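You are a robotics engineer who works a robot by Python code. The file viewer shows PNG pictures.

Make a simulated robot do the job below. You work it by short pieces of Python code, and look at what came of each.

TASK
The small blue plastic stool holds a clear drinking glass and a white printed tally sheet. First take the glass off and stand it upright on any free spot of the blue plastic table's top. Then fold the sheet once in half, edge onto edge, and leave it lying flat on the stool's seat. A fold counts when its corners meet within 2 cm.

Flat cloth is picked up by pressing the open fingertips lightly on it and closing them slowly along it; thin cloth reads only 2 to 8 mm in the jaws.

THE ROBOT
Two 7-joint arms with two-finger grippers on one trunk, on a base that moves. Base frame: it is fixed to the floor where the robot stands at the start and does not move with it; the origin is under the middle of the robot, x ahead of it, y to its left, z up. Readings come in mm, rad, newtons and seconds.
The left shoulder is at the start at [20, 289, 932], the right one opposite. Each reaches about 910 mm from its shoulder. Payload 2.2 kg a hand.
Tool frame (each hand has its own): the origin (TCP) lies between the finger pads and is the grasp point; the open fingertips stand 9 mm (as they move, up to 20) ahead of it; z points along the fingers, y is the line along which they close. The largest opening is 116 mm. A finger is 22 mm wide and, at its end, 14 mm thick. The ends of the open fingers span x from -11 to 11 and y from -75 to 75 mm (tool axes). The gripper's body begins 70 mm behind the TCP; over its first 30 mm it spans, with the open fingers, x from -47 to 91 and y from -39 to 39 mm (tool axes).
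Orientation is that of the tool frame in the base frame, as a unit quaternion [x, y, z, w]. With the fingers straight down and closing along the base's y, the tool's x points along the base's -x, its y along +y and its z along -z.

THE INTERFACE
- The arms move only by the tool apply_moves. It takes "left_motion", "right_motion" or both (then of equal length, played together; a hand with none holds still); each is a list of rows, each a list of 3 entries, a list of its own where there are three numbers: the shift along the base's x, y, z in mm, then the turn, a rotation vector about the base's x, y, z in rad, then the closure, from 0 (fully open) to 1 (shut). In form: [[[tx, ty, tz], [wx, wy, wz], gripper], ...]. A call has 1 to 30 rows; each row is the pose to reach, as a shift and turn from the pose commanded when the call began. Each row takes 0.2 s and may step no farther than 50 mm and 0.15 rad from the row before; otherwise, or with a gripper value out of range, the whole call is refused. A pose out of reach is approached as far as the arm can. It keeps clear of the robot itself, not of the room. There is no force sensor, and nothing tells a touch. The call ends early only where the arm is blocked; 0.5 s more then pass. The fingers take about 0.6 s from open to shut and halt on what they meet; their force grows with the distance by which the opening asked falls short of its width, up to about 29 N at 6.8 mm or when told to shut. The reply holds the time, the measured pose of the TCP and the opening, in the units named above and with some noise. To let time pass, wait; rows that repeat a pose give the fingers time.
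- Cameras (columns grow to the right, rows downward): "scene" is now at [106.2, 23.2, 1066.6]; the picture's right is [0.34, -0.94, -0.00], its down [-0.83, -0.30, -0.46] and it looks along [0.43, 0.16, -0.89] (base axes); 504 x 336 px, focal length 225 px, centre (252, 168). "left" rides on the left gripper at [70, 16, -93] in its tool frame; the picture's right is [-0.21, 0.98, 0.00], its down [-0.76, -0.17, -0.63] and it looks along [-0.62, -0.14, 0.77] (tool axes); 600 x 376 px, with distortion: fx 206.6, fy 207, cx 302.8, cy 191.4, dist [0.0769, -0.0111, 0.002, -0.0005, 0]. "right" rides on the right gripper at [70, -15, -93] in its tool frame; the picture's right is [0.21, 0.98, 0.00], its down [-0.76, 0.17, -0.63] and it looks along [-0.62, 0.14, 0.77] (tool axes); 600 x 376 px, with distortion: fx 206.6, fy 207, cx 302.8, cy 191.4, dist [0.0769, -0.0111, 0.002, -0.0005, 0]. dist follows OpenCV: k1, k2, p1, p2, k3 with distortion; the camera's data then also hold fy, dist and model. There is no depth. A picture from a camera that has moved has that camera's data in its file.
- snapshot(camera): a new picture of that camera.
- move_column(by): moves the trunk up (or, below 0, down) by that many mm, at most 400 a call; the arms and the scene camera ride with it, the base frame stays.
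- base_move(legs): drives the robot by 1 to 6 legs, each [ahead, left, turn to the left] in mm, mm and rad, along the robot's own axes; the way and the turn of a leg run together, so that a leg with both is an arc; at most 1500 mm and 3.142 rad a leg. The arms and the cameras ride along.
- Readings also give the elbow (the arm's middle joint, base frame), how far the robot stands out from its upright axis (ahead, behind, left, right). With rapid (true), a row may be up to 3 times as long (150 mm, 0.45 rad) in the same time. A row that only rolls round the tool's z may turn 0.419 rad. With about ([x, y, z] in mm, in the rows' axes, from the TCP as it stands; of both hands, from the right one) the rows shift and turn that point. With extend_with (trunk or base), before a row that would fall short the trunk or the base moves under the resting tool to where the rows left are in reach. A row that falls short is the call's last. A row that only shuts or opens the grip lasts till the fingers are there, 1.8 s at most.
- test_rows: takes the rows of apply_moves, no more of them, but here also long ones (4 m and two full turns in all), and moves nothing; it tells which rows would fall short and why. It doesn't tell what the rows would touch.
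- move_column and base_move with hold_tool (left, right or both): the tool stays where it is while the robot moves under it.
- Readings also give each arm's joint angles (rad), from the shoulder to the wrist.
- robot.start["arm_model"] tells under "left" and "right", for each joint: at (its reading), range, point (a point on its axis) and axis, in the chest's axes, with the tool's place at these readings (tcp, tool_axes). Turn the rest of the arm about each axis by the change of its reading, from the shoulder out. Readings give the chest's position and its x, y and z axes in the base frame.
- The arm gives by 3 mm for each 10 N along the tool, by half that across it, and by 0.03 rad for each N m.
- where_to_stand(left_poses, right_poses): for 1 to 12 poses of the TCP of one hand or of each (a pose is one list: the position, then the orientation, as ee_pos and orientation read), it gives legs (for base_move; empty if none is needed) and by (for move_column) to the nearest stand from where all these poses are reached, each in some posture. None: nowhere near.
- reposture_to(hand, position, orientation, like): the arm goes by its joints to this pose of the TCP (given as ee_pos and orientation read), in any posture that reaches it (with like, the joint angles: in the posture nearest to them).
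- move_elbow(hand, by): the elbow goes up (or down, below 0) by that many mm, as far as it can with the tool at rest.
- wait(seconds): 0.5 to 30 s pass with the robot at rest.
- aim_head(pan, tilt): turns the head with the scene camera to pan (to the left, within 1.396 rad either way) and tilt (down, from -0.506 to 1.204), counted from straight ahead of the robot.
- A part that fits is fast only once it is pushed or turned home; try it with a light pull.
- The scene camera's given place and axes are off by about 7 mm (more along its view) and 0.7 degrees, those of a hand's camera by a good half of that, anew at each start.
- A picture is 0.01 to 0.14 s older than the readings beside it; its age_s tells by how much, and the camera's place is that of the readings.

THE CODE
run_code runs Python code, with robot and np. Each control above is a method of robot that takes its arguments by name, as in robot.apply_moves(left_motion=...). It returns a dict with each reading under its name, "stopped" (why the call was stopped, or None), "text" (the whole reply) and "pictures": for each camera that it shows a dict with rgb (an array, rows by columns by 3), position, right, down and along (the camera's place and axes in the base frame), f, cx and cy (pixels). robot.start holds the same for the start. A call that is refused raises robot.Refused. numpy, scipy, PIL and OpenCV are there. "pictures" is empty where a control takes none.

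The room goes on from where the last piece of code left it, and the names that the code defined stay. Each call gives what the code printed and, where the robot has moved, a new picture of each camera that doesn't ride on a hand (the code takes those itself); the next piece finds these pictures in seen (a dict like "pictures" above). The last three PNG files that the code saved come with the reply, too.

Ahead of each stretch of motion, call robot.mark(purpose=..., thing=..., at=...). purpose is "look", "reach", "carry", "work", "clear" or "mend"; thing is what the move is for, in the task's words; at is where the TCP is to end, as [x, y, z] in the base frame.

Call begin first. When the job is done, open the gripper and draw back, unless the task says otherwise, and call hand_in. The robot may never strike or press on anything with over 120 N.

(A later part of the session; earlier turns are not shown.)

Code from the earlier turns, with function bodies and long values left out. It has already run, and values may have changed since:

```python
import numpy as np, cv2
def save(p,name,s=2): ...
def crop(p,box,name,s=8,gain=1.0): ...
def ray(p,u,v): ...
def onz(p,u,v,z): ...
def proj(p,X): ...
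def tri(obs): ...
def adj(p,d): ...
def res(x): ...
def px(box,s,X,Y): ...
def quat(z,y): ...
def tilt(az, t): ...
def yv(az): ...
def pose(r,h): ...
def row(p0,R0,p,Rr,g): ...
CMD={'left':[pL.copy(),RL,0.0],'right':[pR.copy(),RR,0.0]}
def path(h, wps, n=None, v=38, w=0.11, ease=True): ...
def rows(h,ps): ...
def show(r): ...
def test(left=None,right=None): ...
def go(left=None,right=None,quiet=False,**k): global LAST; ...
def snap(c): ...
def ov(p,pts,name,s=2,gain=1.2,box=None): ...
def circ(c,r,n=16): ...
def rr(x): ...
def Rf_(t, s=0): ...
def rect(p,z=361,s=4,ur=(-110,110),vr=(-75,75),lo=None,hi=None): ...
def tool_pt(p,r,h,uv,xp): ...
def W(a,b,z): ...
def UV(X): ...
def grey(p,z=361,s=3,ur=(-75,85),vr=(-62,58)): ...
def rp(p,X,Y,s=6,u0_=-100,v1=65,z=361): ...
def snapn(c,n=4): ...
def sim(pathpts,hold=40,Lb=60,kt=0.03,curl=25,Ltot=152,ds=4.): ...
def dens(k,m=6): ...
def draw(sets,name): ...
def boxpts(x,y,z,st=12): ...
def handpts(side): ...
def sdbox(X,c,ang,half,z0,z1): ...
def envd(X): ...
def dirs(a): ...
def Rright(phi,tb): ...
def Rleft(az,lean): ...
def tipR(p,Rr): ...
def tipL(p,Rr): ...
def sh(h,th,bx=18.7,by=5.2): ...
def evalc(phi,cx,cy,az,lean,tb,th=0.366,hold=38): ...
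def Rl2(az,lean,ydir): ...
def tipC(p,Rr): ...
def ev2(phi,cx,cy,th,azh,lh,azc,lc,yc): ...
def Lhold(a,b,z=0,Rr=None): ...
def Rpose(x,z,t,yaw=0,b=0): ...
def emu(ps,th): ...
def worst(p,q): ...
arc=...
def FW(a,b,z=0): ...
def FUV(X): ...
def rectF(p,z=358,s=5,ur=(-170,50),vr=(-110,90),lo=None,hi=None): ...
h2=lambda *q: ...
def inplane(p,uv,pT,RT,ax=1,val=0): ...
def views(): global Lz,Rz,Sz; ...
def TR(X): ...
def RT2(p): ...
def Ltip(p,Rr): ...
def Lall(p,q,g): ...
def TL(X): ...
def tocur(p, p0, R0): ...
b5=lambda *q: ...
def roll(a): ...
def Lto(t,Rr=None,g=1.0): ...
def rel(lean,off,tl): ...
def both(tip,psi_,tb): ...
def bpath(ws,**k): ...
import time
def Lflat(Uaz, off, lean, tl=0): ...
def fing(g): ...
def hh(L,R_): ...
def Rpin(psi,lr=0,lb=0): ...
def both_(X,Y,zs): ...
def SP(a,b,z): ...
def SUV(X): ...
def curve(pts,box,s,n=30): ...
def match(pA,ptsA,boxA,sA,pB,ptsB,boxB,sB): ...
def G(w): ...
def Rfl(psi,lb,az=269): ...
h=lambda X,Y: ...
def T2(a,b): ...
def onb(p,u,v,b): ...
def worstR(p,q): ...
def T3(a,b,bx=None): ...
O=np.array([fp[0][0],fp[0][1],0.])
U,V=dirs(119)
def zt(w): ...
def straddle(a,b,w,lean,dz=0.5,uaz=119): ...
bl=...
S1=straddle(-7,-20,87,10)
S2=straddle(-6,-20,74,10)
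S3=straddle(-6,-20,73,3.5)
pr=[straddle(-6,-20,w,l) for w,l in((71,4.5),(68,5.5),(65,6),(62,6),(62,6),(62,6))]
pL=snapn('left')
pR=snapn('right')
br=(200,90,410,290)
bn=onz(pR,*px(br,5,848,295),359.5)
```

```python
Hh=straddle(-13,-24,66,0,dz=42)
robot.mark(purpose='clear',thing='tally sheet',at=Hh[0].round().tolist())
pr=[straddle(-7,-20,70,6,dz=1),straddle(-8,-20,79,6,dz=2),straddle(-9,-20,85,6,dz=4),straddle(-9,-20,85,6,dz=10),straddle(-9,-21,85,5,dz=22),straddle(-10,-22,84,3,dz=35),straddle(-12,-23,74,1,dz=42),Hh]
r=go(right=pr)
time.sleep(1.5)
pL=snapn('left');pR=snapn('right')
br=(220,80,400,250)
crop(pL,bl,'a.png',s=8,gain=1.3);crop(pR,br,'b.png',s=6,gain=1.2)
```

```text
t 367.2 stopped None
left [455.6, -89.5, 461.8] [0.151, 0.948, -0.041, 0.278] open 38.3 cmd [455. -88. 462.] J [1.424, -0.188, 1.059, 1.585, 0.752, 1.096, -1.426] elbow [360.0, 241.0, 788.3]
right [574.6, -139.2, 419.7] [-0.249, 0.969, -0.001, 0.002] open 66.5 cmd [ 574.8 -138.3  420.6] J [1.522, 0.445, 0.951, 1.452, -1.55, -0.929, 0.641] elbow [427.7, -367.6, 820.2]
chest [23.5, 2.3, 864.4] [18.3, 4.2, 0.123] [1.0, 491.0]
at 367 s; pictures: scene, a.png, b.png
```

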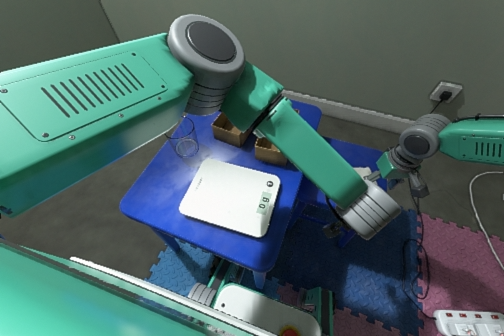

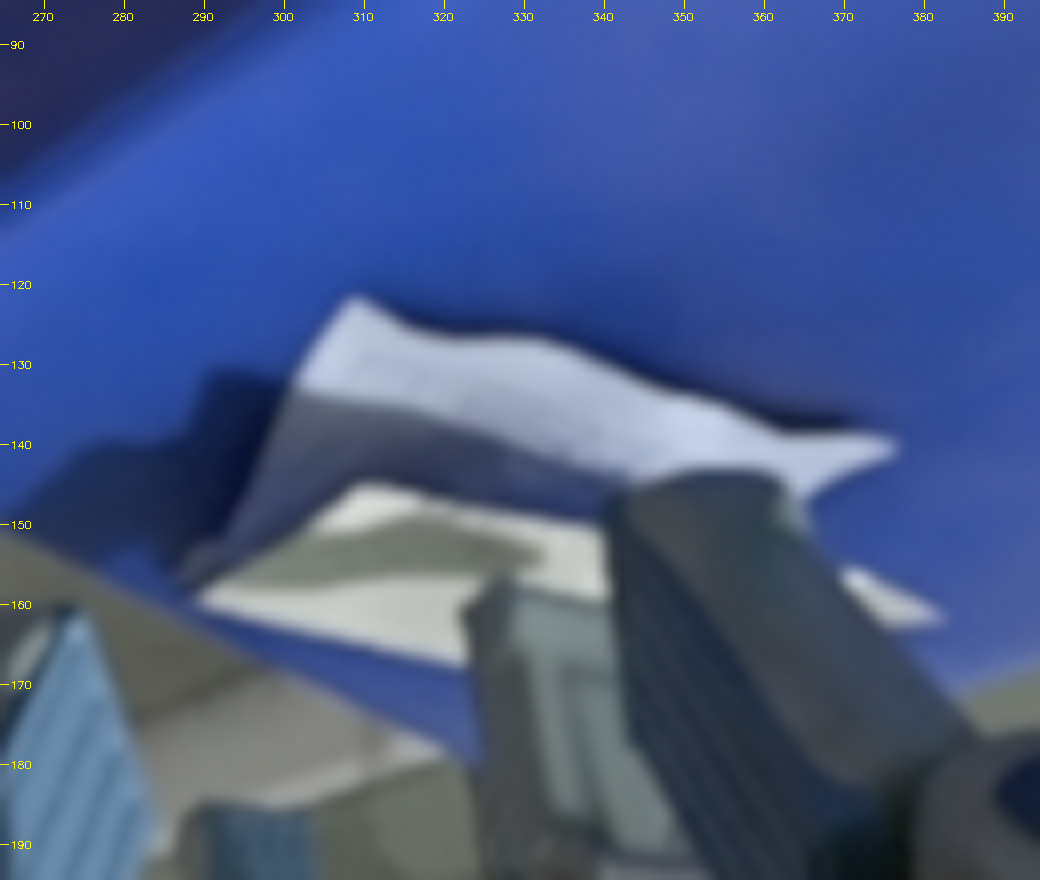

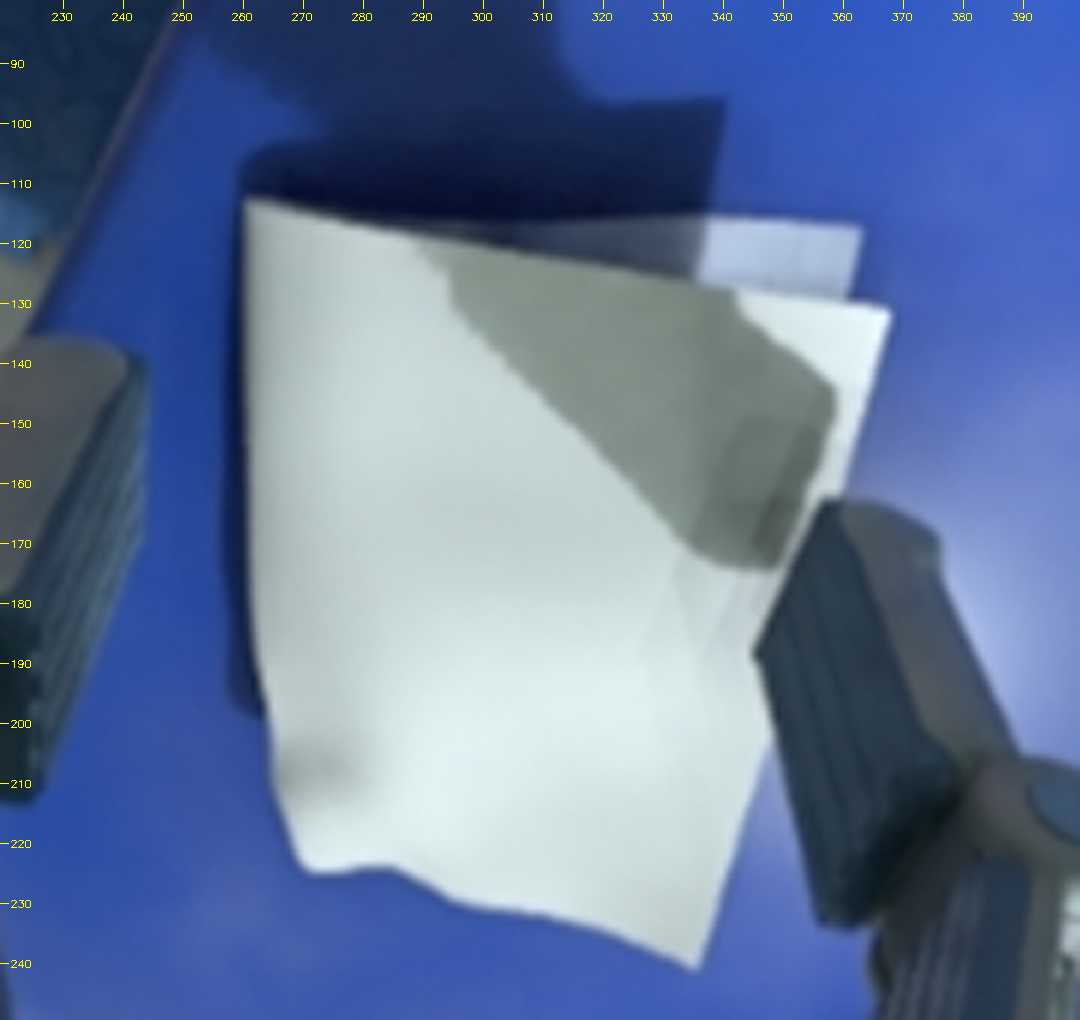

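```python
import inspect
pR=snapn('right',6); pL=snapn('left',6); pS=snapn('scene',4)
br=(220,80,400,250); bl=(265,85,395,195)
crop(pR,br,'r.png',6); crop(pL,bl,'l.png',8); crop(pR,(0,0,600,376),'rf.png',2)
```

```text
at 367 s; pictures: r.png, l.png, rf.png
```

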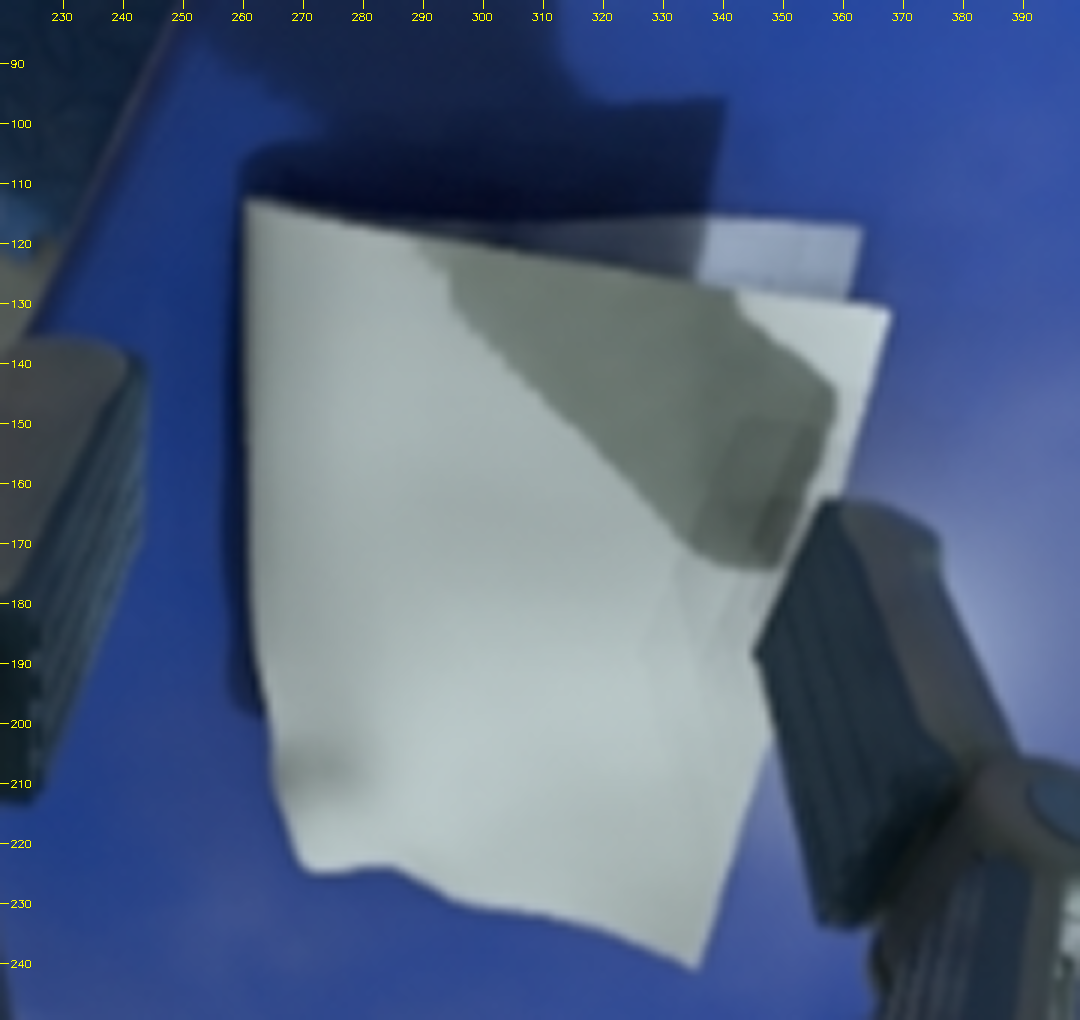

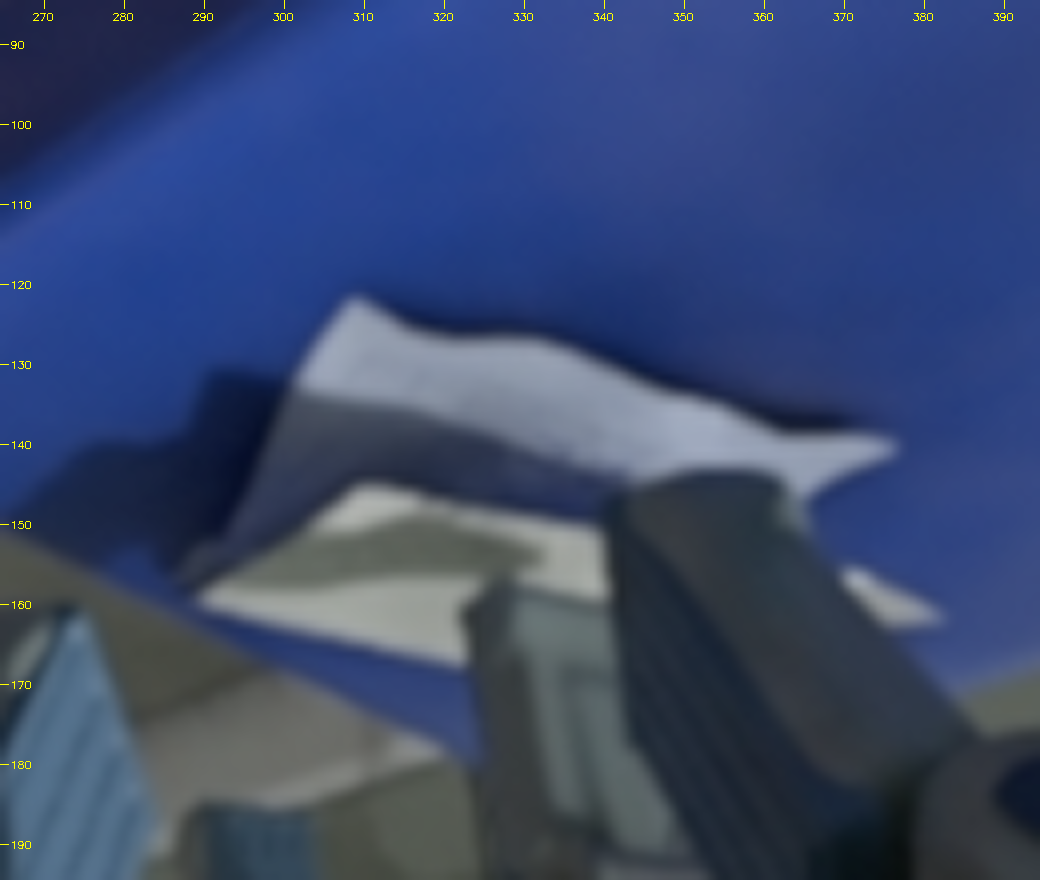

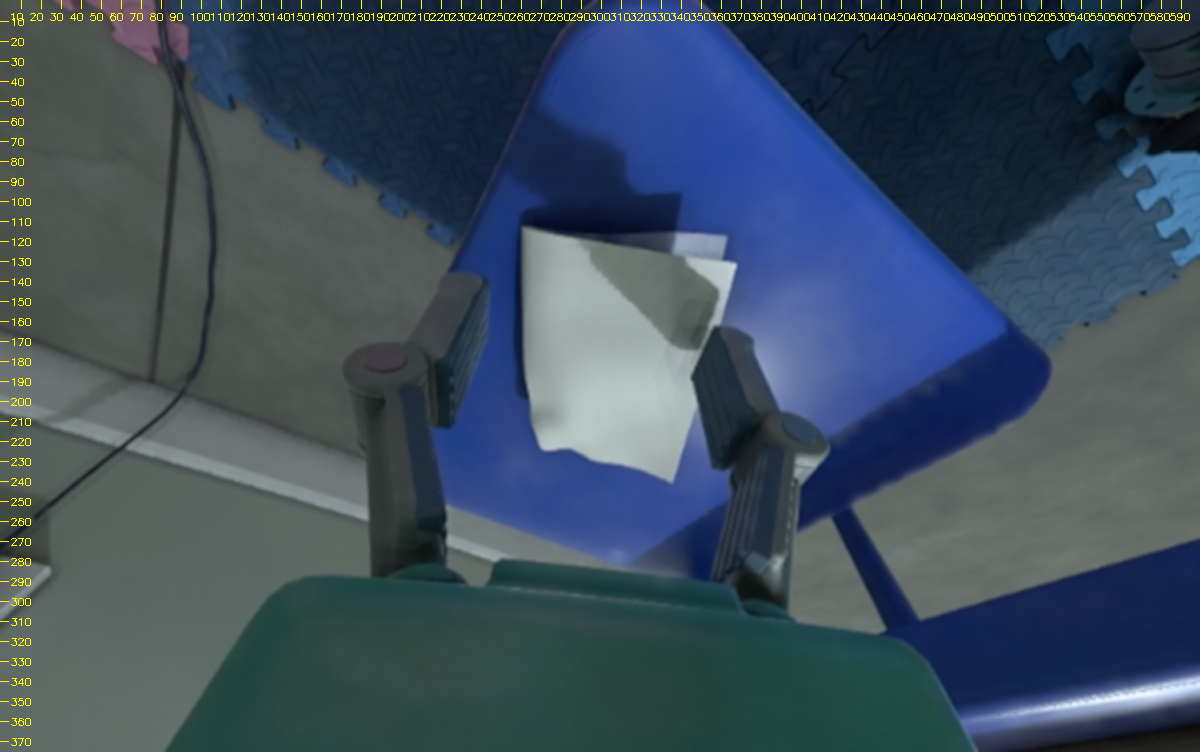

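```python
def R_(x,y): return (pR,)+tuple(px(br,6,x,y)) if False else (pR,br[0]+x/6-0.5,br[1]+y/6-0.5)
def L_(x,y,off=(59,21)): return (pL,bl[0]+(x+off[0])/8-0.5,bl[1]+(y+off[1])/8-0.5)
for off in[(0,0),(59,21),(-59,-21)]:
    print(off)
    for nm,a,b in [('foldnear',(245,198),(190,598)),('botnear',(863,227),(358,296)),('topnear',(892,310),(368,483)),('topfar',(699,970),(946,618))]:
        X,e=tri([R_(*a),L_(*b,off)]); print(nm,SUV(X),e)
for nm,a,z in[('foldnear',(245,198),359.5),('botnear',(863,227),359.5),('foldmid',(250,560),360),('fold',(272,720),362),('foldfar',(310,872),367)]:
    print(nm,SUV(onz(*R_(*a),z)))
```

```text
(0, 0)
foldnear [-12.4 -11.8 367.1] [4.9, 4.9]
botnear [ 6.120e+01 -3.000e-01  3.604e+02] [3.5, 3.5]
topnear [5.810e+01 2.000e-01 3.877e+02] [3.5, 3.5]
topfar [  70.  -103.9  395. ] [3.4, 3.4]
(59, 21)
foldnear [ -9.6 -15.5 371. ] [10.3, 10.3]
botnear [ 62.9  -3.7 362.4] [7.8, 7.8]
topnear [ 59.8  -3.1 389.5] [7.7, 7.7]
topfar [  72.7 -109.2  396. ] [7.8, 7.8]
(-59, -21)
foldnear [-14.5  -7.5 364.1] [0.5, 0.5]
botnear [ 59.7   3.4 358.8] [0.7, 0.7]
topnear [ 56.5   3.8 386.2] [0.6, 0.6]
topfar [ 67.5 -98.1 394.3] [1.0, 1.0]
foldnear [-15.   -9.8 359.5]
botnear [ 59.8   2.9 359.5]
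foldmid [ -9.9 -62.7 360. ]
fold [ -3.4 -92.2 362. ]
foldfar [   7.1 -122.   367. ]
at 367 s; pictures: none, as the robot has not moved
```

```python
O_old,U_old,V_old=O.copy(),U.copy(),V.copy()
Fn=SP(-14.5,-7.5,0)
O=Fn.copy(); UA=126; U=dirs(UA); V=dirs(UA+90)
print(O,U,V)
for nm,a,b in [('foldnear',(245,198),(190,598)),('botnear',(863,227),(358,296)),('topnear',(892,310),(368,483)),('topfar',(699,970),(946,618))]:
    X,e=tri([R_(*a),L_(*b,(-59,-21))]); print(nm,SUV(X),e)
for a in[(246,300),(248,420),(250,560),(258,660),(272,720),(278,800),(310,872)]:
    print(a,SUV(onz(*R_(*a),360)),SUV(onz(*R_(*a),365)))
print('cam',SUV(pR['position']))
for nm,pts in[('top',[(245,198),(340,220),(420,236),(520,252),(620,268),(740,288),(892,310)]),('bot',[(420,230),(480,224),(560,222),(640,218),(720,215),(800,220),(863,227)])]:
    print(nm,[tuple(SUV(onb(*R_(*a),1.5))[[0,2]]) for a in pts])
def arc(b,w,a_end=-4,dz=-0.7):
    return [straddle(a_end-4.4,b,w,0,dz=30,uaz=UA),straddle(a_end-1.6,b,w,0,dz=15,uaz=UA),straddle(a_end-0.2,b,w,0,dz=5,uaz=UA),straddle(a_end,b,w,0,dz=dz,uaz=UA)]
W=arc(-48,62)
for w in W: print(w[0].round(1),hh(CMD['left'],w))
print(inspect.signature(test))
```

```text
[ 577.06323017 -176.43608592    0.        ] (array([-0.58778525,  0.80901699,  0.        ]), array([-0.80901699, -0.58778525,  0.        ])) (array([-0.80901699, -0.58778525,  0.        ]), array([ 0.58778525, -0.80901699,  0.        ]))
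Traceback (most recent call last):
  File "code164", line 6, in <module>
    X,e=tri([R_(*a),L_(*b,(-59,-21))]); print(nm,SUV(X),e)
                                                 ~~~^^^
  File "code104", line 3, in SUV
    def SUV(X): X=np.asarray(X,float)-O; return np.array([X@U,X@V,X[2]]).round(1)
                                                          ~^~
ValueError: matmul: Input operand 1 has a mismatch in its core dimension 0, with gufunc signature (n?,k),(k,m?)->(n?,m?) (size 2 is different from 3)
at 367 s; pictures: none, as the robot has not moved
```

```python
U=dirs(UA)[0]; V=dirs(UA+90)[0]
print(O,U,V,U_old,V_old)
for nm,a,b in [('foldnear',(245,198),(190,598)),('botnear',(863,227),(358,296)),('topnear',(892,310),(368,483)),('topfar',(699,970),(946,618))]:
    X,e=tri([R_(*a),L_(*b,(-59,-21))]); print(nm,SUV(X),e)
for a in[(246,300),(248,420),(250,560),(258,660),(272,720),(278,800),(310,872)]:
    print(a,SUV(onz(*R_(*a),360)),SUV(onz(*R_(*a),365)))
print('cam',SUV(pR['position']))
for nm,pts in[('top',[(245,198),(340,220),(420,236),(520,252),(620,268),(740,288),(892,310)]),('bot',[(420,230),(480,224),(560,222),(640,218),(720,215),(800,220),(863,227)])]:
    print(nm,[SUV(onb(*R_(*a),1.5))[[0,2]].tolist() for a in pts])
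def arc(b,w,a_end=-4,dz=-0.7):
    return [straddle(a_end-4.4,b,w,0,dz=30,uaz=UA),straddle(a_end-1.6,b,w,0,dz=15,uaz=UA),straddle(a_end-0.2,b,w,0,dz=5,uaz=UA),straddle(a_end,b,w,0,dz=dz,uaz=UA)]
W=arc(-48,62)
for w in W: print(w[0].round(1),hh(CMD['left'],w))
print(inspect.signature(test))
```

```text
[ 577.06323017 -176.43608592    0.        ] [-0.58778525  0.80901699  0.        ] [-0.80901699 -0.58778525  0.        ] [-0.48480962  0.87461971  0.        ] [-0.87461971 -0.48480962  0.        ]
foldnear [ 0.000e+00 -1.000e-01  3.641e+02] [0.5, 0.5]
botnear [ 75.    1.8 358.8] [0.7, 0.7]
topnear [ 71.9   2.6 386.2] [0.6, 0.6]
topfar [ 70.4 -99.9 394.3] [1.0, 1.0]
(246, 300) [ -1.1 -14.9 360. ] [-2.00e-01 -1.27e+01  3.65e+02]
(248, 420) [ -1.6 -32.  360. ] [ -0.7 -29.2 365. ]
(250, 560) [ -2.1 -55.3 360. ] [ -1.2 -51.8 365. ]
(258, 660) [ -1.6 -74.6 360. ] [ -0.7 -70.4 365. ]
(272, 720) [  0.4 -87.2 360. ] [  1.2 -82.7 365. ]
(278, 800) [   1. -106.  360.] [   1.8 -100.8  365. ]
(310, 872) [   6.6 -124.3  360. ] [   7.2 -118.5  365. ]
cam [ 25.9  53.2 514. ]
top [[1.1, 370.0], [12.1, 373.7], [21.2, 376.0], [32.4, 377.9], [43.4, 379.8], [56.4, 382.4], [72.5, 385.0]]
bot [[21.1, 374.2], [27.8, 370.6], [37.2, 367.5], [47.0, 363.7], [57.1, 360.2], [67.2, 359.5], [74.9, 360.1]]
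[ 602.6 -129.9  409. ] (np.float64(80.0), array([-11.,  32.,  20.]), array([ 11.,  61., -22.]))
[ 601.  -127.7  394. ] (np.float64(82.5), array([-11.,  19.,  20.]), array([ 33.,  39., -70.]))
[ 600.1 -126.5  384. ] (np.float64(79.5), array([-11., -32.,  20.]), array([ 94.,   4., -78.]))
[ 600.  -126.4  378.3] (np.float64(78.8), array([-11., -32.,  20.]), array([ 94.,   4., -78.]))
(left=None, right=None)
at 367 s; pictures: none, as the robot has not moved
```

```python
pR_a,pL_a=pR,pL
W0=straddle(-9.5,-48,62,0,dz=35,uaz=UA)
robot.mark(purpose='reach',thing='tally sheet',at=W[-1][0].round().tolist())
ps=path('right',[W0],v=10,w=0.05)
go(right=ps)
pR=snapn('right',6); pL=snapn('left',6)
br=(220,50,410,230)
crop(pR,br,'r.png',6); crop(pL,bl,'l.png',8)
```

```text
t 368.7 stopped None
left [455.6, -89.4, 461.8] [0.151, 0.948, -0.041, 0.278] open 38.3 cmd [455. -88. 462.] J [1.428, -0.187, 1.061, 1.587, 0.754, 1.098, -1.426] elbow [358.4, 244.6, 786.0]
right [603.7, -131.3, 413.3] [-0.306, 0.952, 0.0, -0.001] open 62.3 cmd [ 603.3 -130.8  414. ] J [1.478, 0.391, 0.993, 1.293, -1.484, -0.958, 0.405] elbow [431.6, -348.9, 803.4]
chest [23.8, 2.1, 863.3] [18.3, 4.2, 0.123] [1.0, 491.0]
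at 369 s; pictures: scene, r.png, l.png
```

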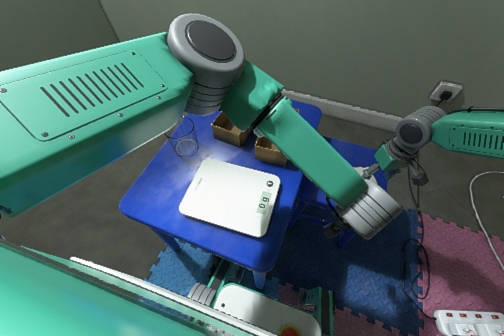

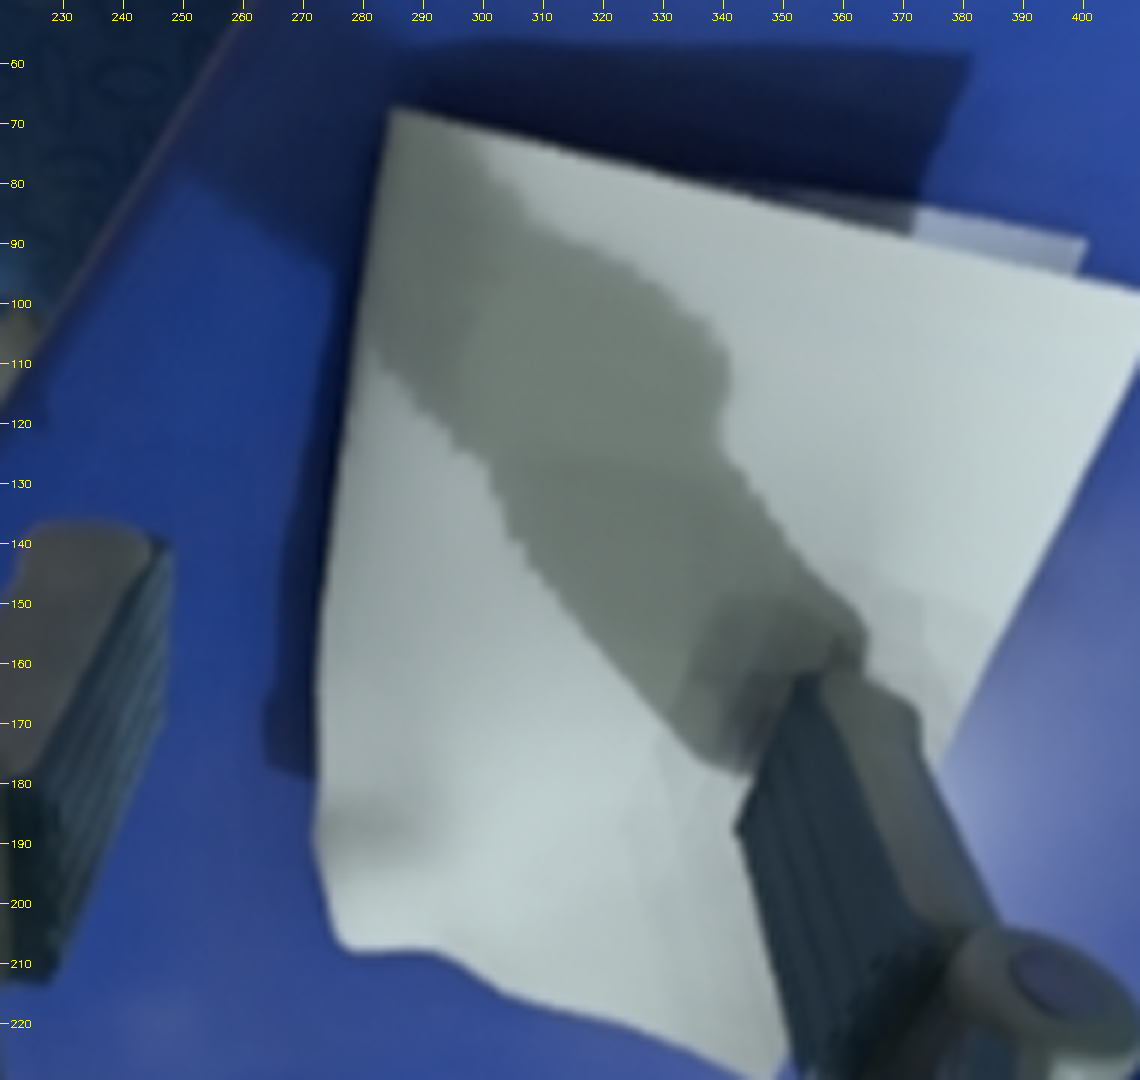

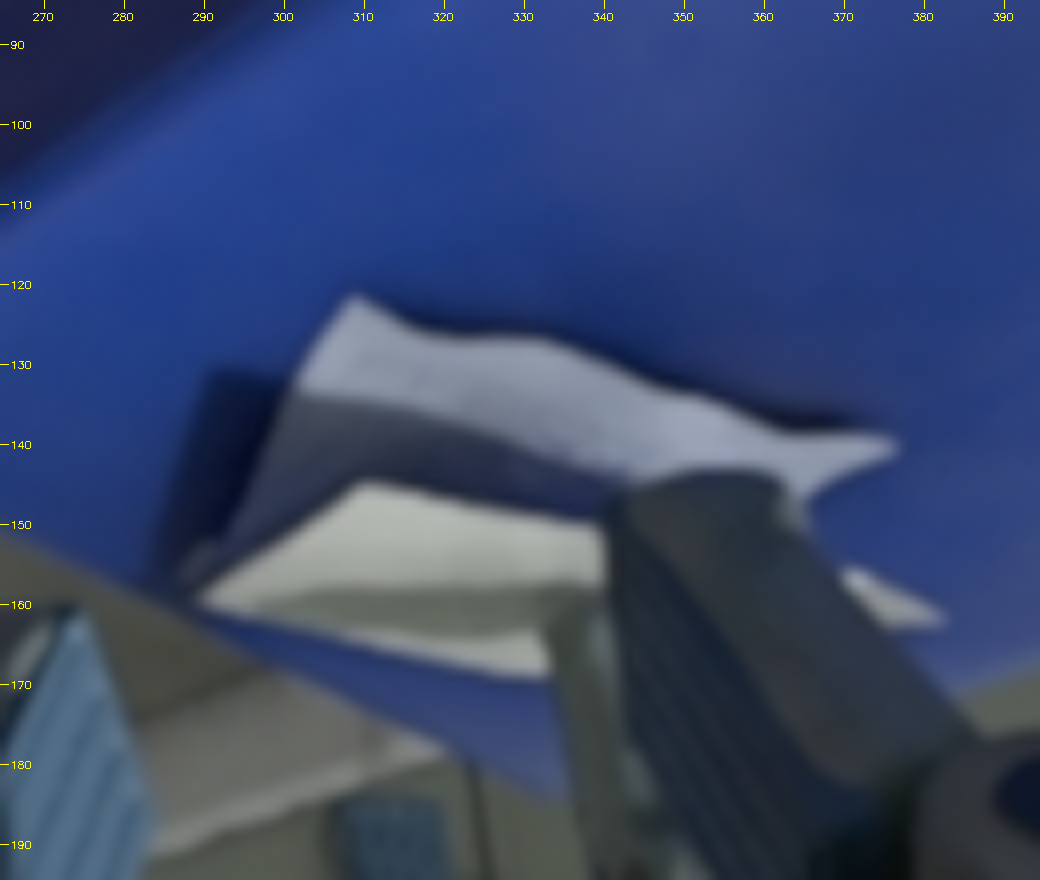

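```python
bra=(220,80,400,250)
def Ra(x,y): return (pR_a,)+px(bra,6,x,y)
def Rn(x,y): return (pR,)+px(br,6,x,y)
for nm,a,b in[('foldnear',(245,198),(391,106)),('botnear',(863,227),(1087,240)),('foldfar',(310,872),(345,950)),('kink',(390,866),(435,952))]:
    X,e=tri([Ra(*a),Rn(*b)]); print(nm,SUV(X),e)
print(SUV(pR['position']))
for a in[(391,106),(365,260),(340,440),(318,640),(313,830),(345,950)]:
    print(a,SUV(onz(*Rn(*a),362)),SUV(onz(*Rn(*a),372)))
br=(220,50,430,240); crop(pR,br,'r.png',5)
```

```text
foldnear [-4.000e-01 -1.000e-01  3.644e+02] [0.7, 0.7]
botnear [ 74.    2.3 360.9] [0.7, 0.7]
foldfar [  9.3 -96.2 383.9] [0.5, 0.5]
kink [ 21.6 -95.6 382.2] [0.5, 0.5]
[  4.8  23.8 507.4]
(391, 106) [-1.10e+00 -1.00e-01  3.62e+02] [ -0.7   1.5 372. ]
(365, 260) [ -1.7 -14.5 362. ] [ -1.3 -11.9 372. ]
(340, 440) [ -1.9 -34.4 362. ] [ -1.5 -30.4 372. ]
(318, 640) [ -1.4 -61.5 362. ] [ -0.9 -55.6 372. ]
(313, 830) [  1.7 -93.4 362. ] [  1.9 -85.4 372. ]
(345, 950) [   9.7 -116.8  362. ] [   9.3 -107.1  372. ]
at 369 s; pictures: r.png
```

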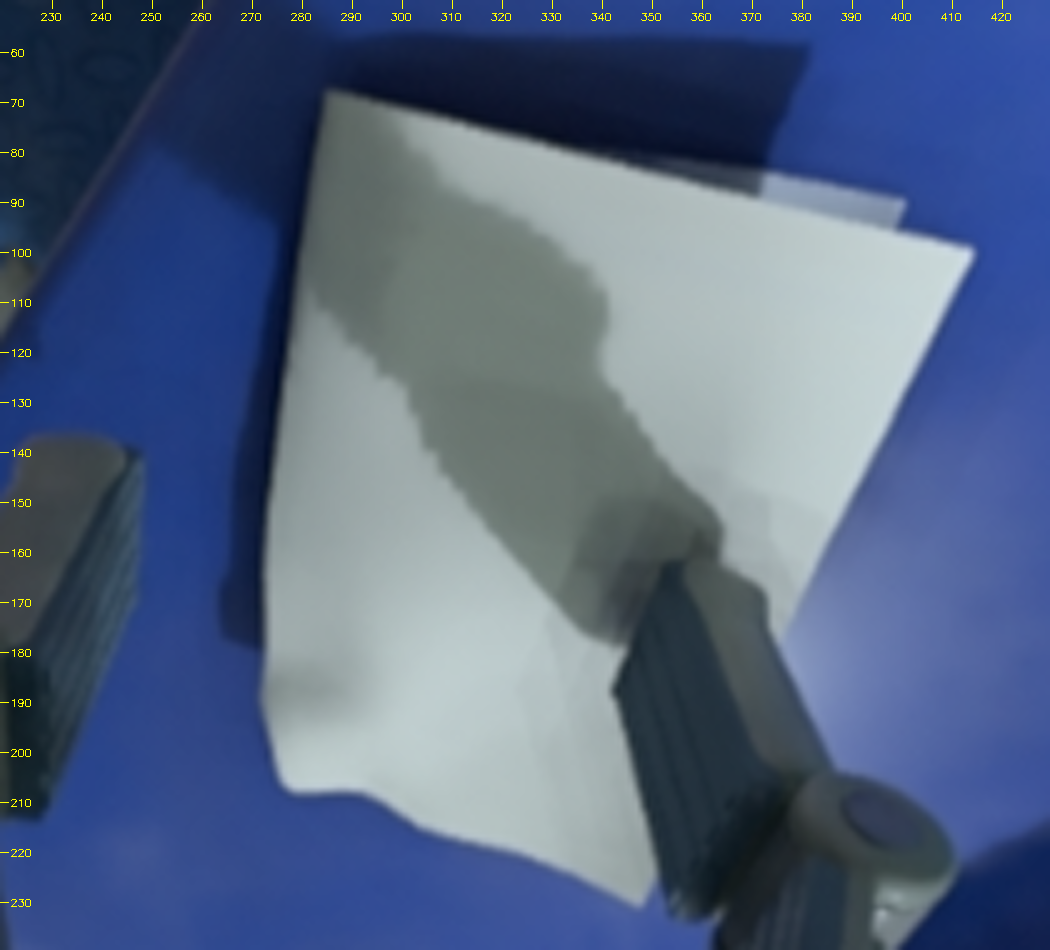

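```python
W=arc(-48,62,a_end=-5,dz=-0.3)
robot.mark(purpose='work',thing='tally sheet',at=W[-1][0].round().tolist())
ps=path('right',W,v=6,w=0.05)
r=go(right=ps)
def tipinfo(r):
    p,R=pose(r,'right')[:2]; w=r['right']['opening'] if 'right' in r and isinstance(r['right'],dict) and 'opening' in r['right'] else None
    return p,R,w
print([k for k in r.keys()])
pR=snapn('right',6); pL=snapn('left',6)
br=(200,10,480,270)
crop(pR,br,'r.png',4); crop(pL,bl,'l.png',8)
```

```text
t 370.6 stopped None
left [455.6, -89.5, 462.1] [0.151, 0.948, -0.041, 0.278] open 38.3 cmd [455. -88. 462.] J [1.426, -0.188, 1.059, 1.585, 0.752, 1.096, -1.426] elbow [361.0, 241.6, 789.8]
right [601.0, -127.4, 379.5] [-0.306, 0.952, 0.003, -0.001] open 63.0 cmd [ 600.6 -127.2  378.7] J [1.407, 0.358, 0.997, 1.22, -1.497, -0.922, 0.386] elbow [426.9, -336.5, 781.1]
chest [23.8, 2.3, 863.7] [18.3, 4.2, 0.123] [1.0, 491.0]
['stopped', 'text', 'time', 'left_ee_pos', 'left_orientation', 'left_opening', 'left_joint angles', 'left_elbow', 'right_ee_pos', 'right_orientation', 'right_opening', 'right_joint angles', 'right_elbow', "right joints allow a turn about the tool's z of", 'trunk travel left (down, up)', 'robot x, y, heading', 'stands out', 'chest position', 'chest axes', 'head pan, tilt', 'pictures']
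at 371 s; pictures: scene, r.png, l.png
```

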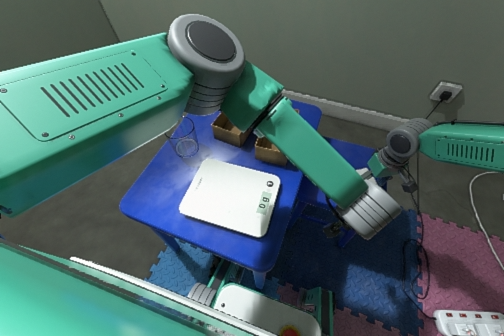

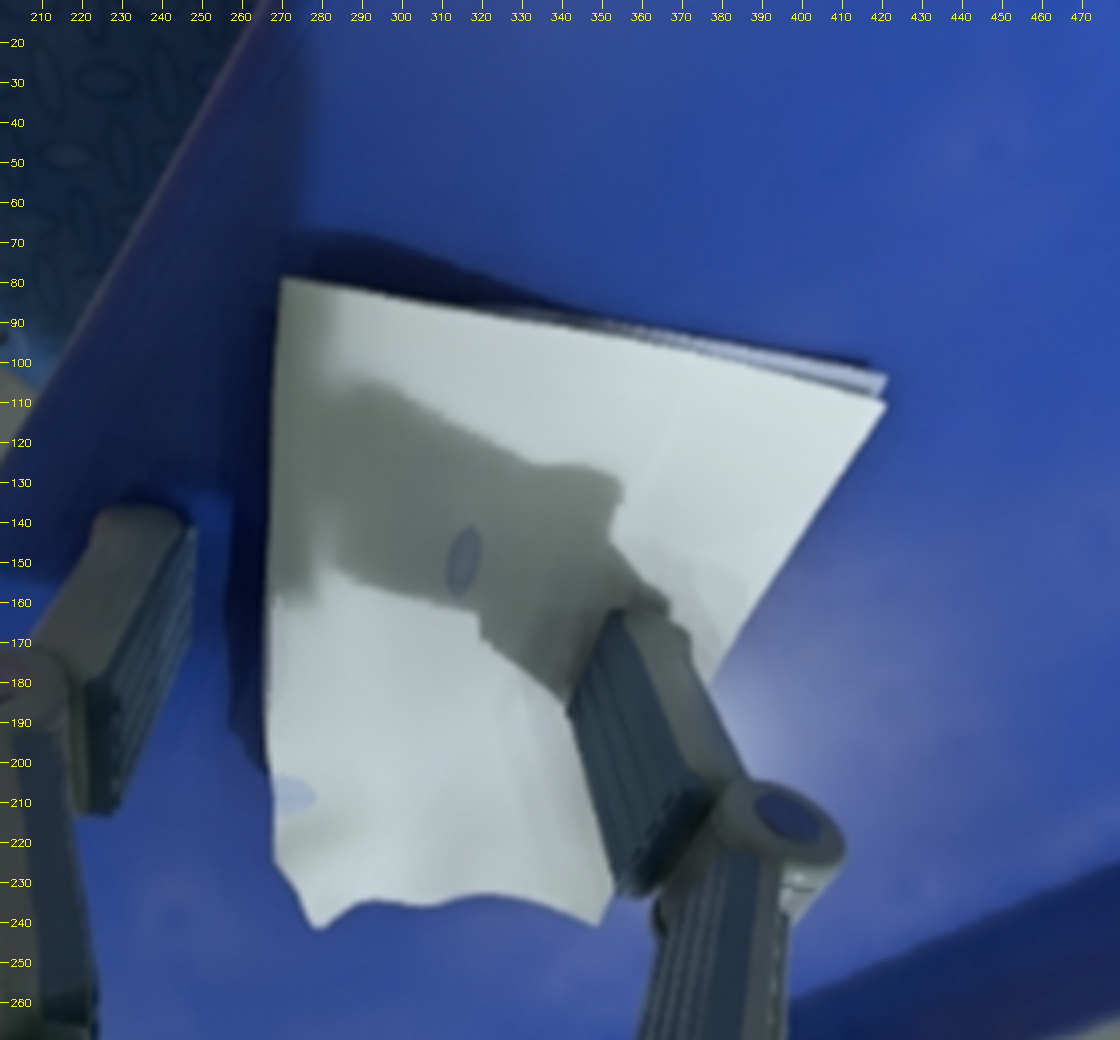

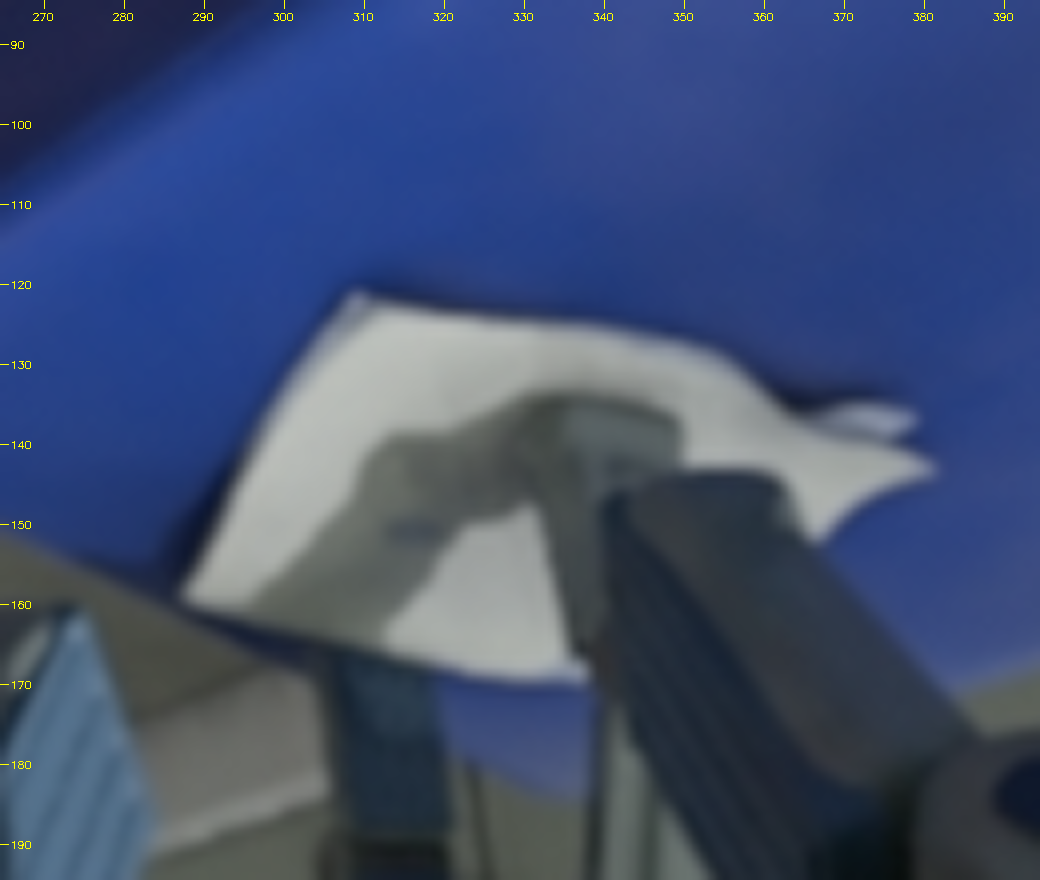

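```python
def Rn(x,y,s=4): return (pR,)+px(br,s,x,y)
for nm,a in[('rearpad tip near',(195,527)),('front tip near',(612,610)),('front outer',(690,640)),('fold near',(283,277)),('fold',(267,500)),('fold',(265,620)),('fold',(266,730)),('fold',(275,860)),('ear',(318,928)),('botnear',(887,376)),('topnear',(887,406)),('topfar',(597,925)),('poke',(463,560))]:
    print(nm,SUV(onz(*Rn(*a),359.5)),SUV(onz(*Rn(*a),366)))
print(SUV(pR['position']))
```

```text
rearpad tip near [ -8.3 -36.  359.5] [ -7.2 -32.6 366. ]
front tip near [ 56.7 -36.7 359.5] [ 54.1 -33.2 366. ]
front outer [ 71.  -39.5 359.5] [ 67.6 -35.9 366. ]
fold near [  0.9  -1.1 359.5] [1.50e+00 3.00e-01 3.66e+02]
fold [  1.6 -29.6 359.5] [  2.1 -26.5 366. ]
fold [  3.2 -49.7 359.5] [  3.6 -45.5 366. ]
fold [  5.5 -72.4 359.5] [  5.8 -66.9 366. ]
fold [  10.7 -106.   359.5] [ 10.7 -98.5 366. ]
ear [  22.3 -126.   359.5] [  21.6 -117.4  366. ]
botnear [ 78.5   3.  359.5] [ 74.6   4.2 366. ]
topnear [ 8.070e+01 -3.000e-01  3.595e+02] [ 76.7   1.1 366. ]
topfar [  81.7 -112.7  359.5] [  77.7 -104.9  366. ]
poke [ 31.5 -33.  359.5] [ 30.3 -29.7 366. ]
[ 10.8  23.9 472.8]
at 371 s; pictures: none, as the robot has not moved
```

```python
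sh=SUV(onz(*Ra(725,98),358)); tc=np.array([71.9,2.6,386.2]); print(sh,(sh-tc)[:2]/(tc[2]-358))
k=(sh-tc)[:2]/(tc[2]-358)
def hshadow(obs,shobs,axis):
    S=SUV(onz(*shobs,358)); best=None
    for z in np.arange(358,390,0.25):
        P=SUV(onz(*obs,z)); e=abs(P[axis]+k[axis]*(z-358)-S[axis])
        if best is None or e<best[0]: best=(e,P)
    return best[1]
print('now fold',[hshadow(Rn(*a),Rn(*b),0).tolist() for a,b in[((267,560),(229,520)),((265,660),(228,610)),((266,760),(232,715))]])
print('now near edge',[hshadow(Rn(*a),Rn(*b),1).tolist() for a,b in[((283,277),(285,232)),((370,292),(360,232)),((460,306),(450,258)),((560,320),(550,296)),((700,345),(690,328)),((880,376),(868,361))]])
crop(pR,(230,50,350,260),'r.png',6,gain=2.2)
```

```text
[ 55.3  13.9 358. ] [-0.58865248  0.40070922]
now fold [[3.2, -33.4, 369.8], [4.6, -49.5, 370.5], [6.7, -69.4, 370.5]]
now near edge [[1.4, 0.2, 365.5], [11.4, 1.3, 367.5], [21.9, 1.7, 365.8], [34.7, 1.8, 361.8], [53.0, 2.3, 360.8], [77.2, 3.0, 360.2]]
at 371 s; pictures: r.png
```

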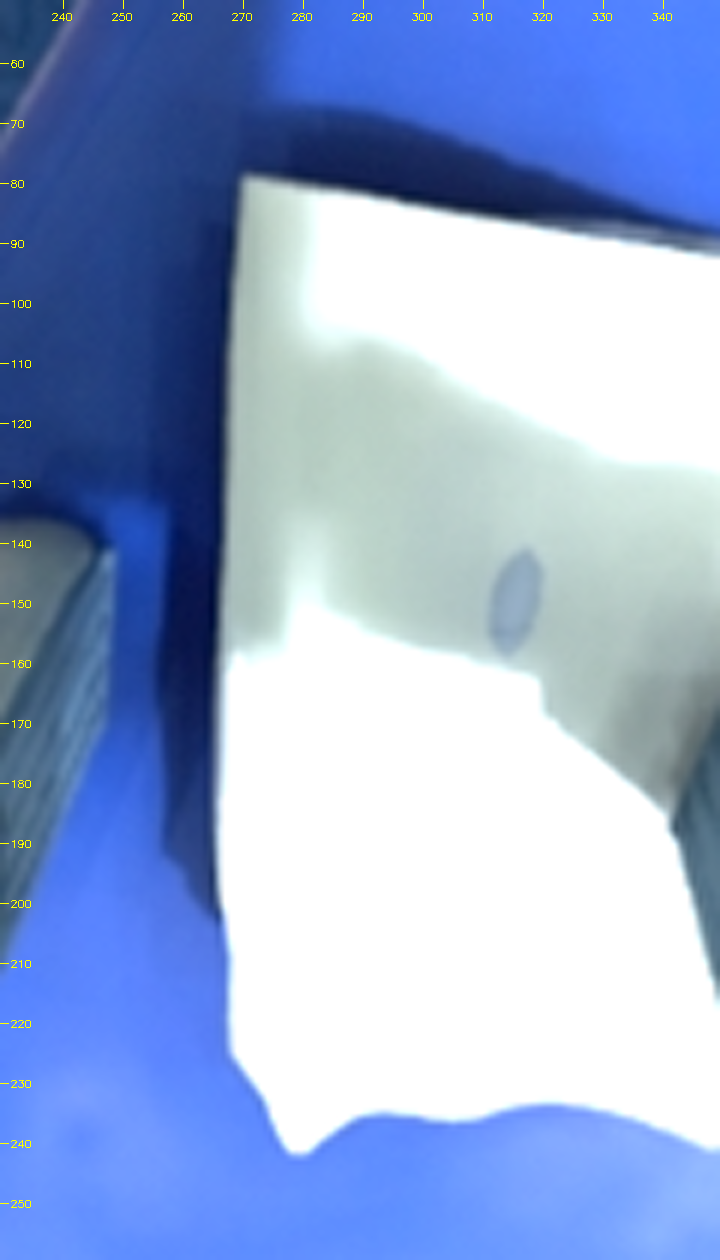

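```python
def seq(steps,b,dz):
    # steps: list of (a_rear,w); grip leads the arm by one row
    P=[straddle(a,b,w,0,dz=dz,uaz=UA) for a,w in steps]
    out=[(CMD['right'][0].copy(),P[0][1],P[0][2])]
    for i in range(len(P)):
        out.append((P[i][0],P[i][1],P[min(i+1,len(P)-1)][2]))
    return out
st=[(-1.5,58.5),(2,55),(5.5,51.5),(5.5,48.5),(5.5,46)]
ps=seq(st,-48,-0.3)
robot.mark(purpose='work',thing='tally sheet',at=ps[-1][0].round().tolist())
r=go(right=ps)
pR=snapn('right',6); pL=snapn('left',6)
crop(pR,br,'r.png',4); crop(pL,bl,'l.png',8)
```

```text
t 372.9 stopped None
left [455.4, -89.4, 461.9] [0.151, 0.948, -0.041, 0.278] open 38.3 cmd [455. -88. 462.] J [1.426, -0.188, 1.059, 1.583, 0.754, 1.096, -1.428] elbow [361.0, 241.6, 789.8]
right [598.6, -123.7, 381.3] [-0.307, 0.952, 0.002, 0.0] open 46.1 cmd [ 599.1 -125.2  379.8] J [1.412, 0.356, 0.991, 1.23, -1.499, -0.92, 0.394] elbow [428.7, -336.7, 781.8]
chest [23.6, 2.6, 863.6] [18.3, 4.2, 0.123] [1.0, 491.0]
at 373 s; pictures: scene, r.png, l.png
```

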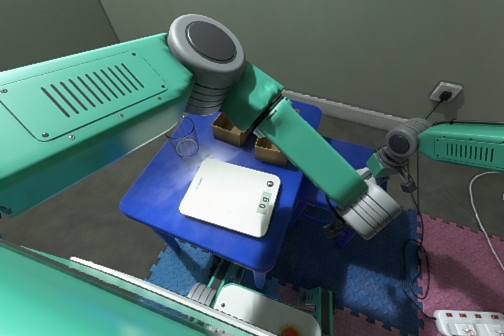

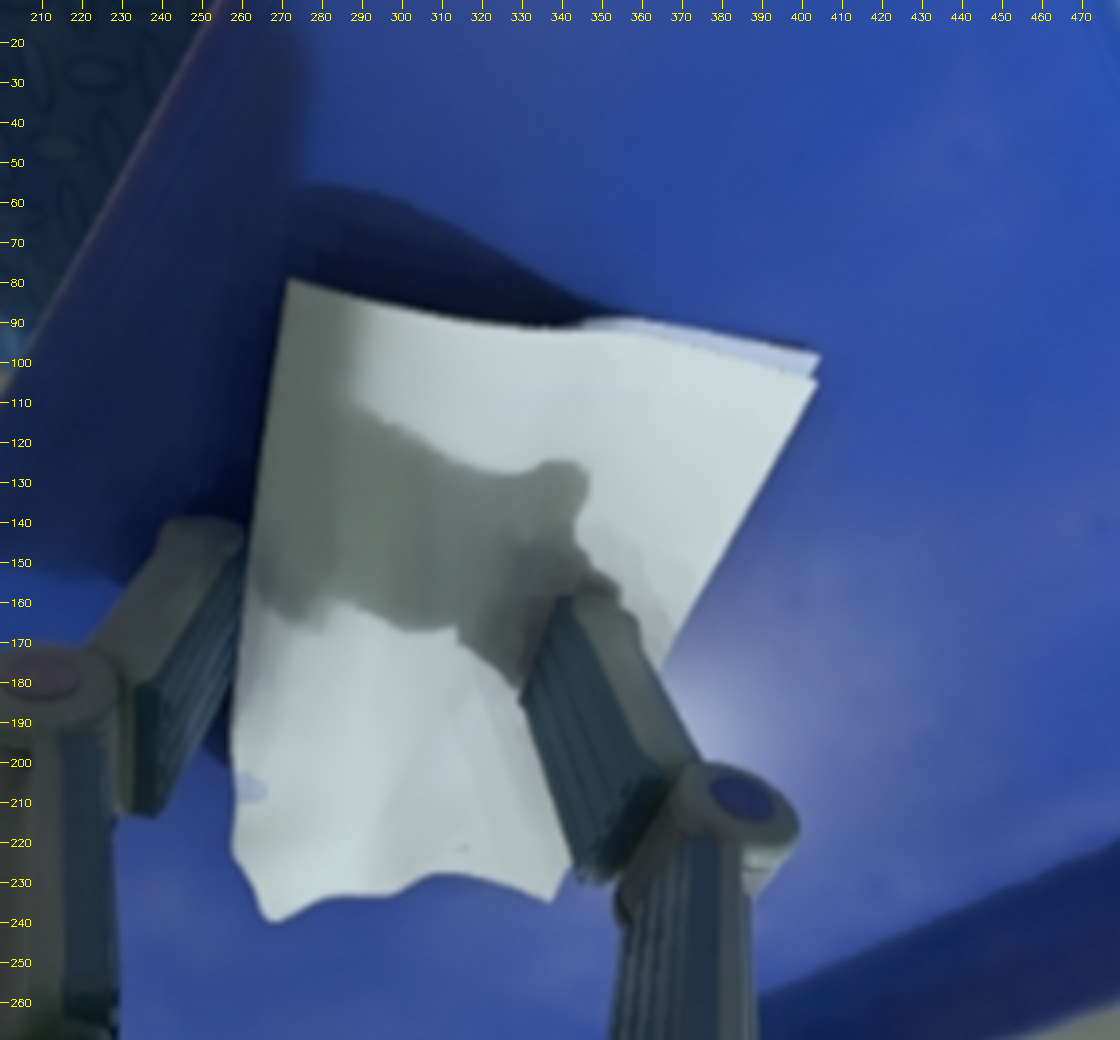

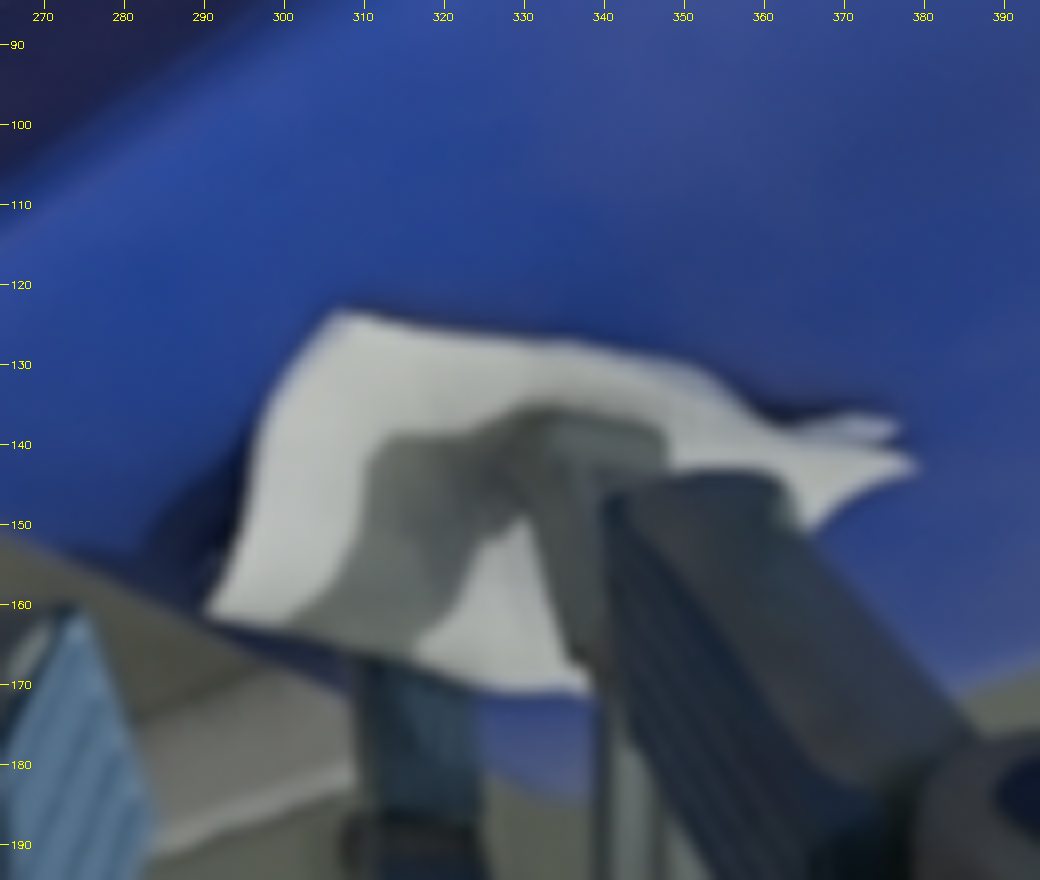

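```python
def prof(edge,shadow):
    S=np.array([SUV(onz(*Rn(*s),358)) for s in shadow]); out=[]
    for e in edge:
        best=None
        for z in np.arange(358,400,0.25):
            P=SUV(onz(*Rn(*e),z)); q=P[:2]+k*(z-358); err=abs(np.interp(q[0],S[:,0],S[:,1])-q[1])
            if best is None or err<best[0]: best=(err,P)
        out.append(best[1].tolist())
    return out
print(prof([(288,278),(360,298),(440,315),(520,326),(580,328),(640,332),(720,350),(817,382)],[(290,195),(320,185),(400,197),(470,230),(540,278),(600,310),(660,318),(740,334),(820,352)]))
for nm,a in[('fold near',(288,278)),('fold',(250,530)),('fold',(232,720)),('botnear',(821,356)),('topnear',(817,382)),('topfar',(552,902)),('front tip',(560,598))]:
    print(nm,SUV(onz(*Rn(*a),360)),SUV(onz(*Rn(*a),374)))
crop(pR,(220,40,420,250),'r.png',5,gain=0.9)
```

```text
[[4.5, 0.3, 371.5], [12.5, 0.3, 372.8], [21.3, 1.1, 375.0], [30.5, 1.4, 372.8], [39.1, 0.9, 364.8], [47.6, 1.2, 360.8], [58.0, 1.4, 361.8], [70.8, 0.6, 363.8]]
fold near [  3.5  -2.3 360. ] [  4.7   0.8 374. ]
fold [  1.7 -36.3 360. ] [  3.1 -29.  374. ]
fold [  1.8 -73.3 360. ] [  3.2 -61.5 374. ]
botnear [ 71.6   2.8 360. ] [ 64.4   5.3 374. ]
topnear [ 7.28e+01 -1.00e-01  3.60e+02] [ 65.5   2.7 374. ]
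topfar [  73.  -109.5  360. ] [ 65.6 -93.2 374. ]
front tip [ 50.6 -37.6 360. ] [ 46.  -30.2 374. ]
at 373 s; pictures: r.png
```

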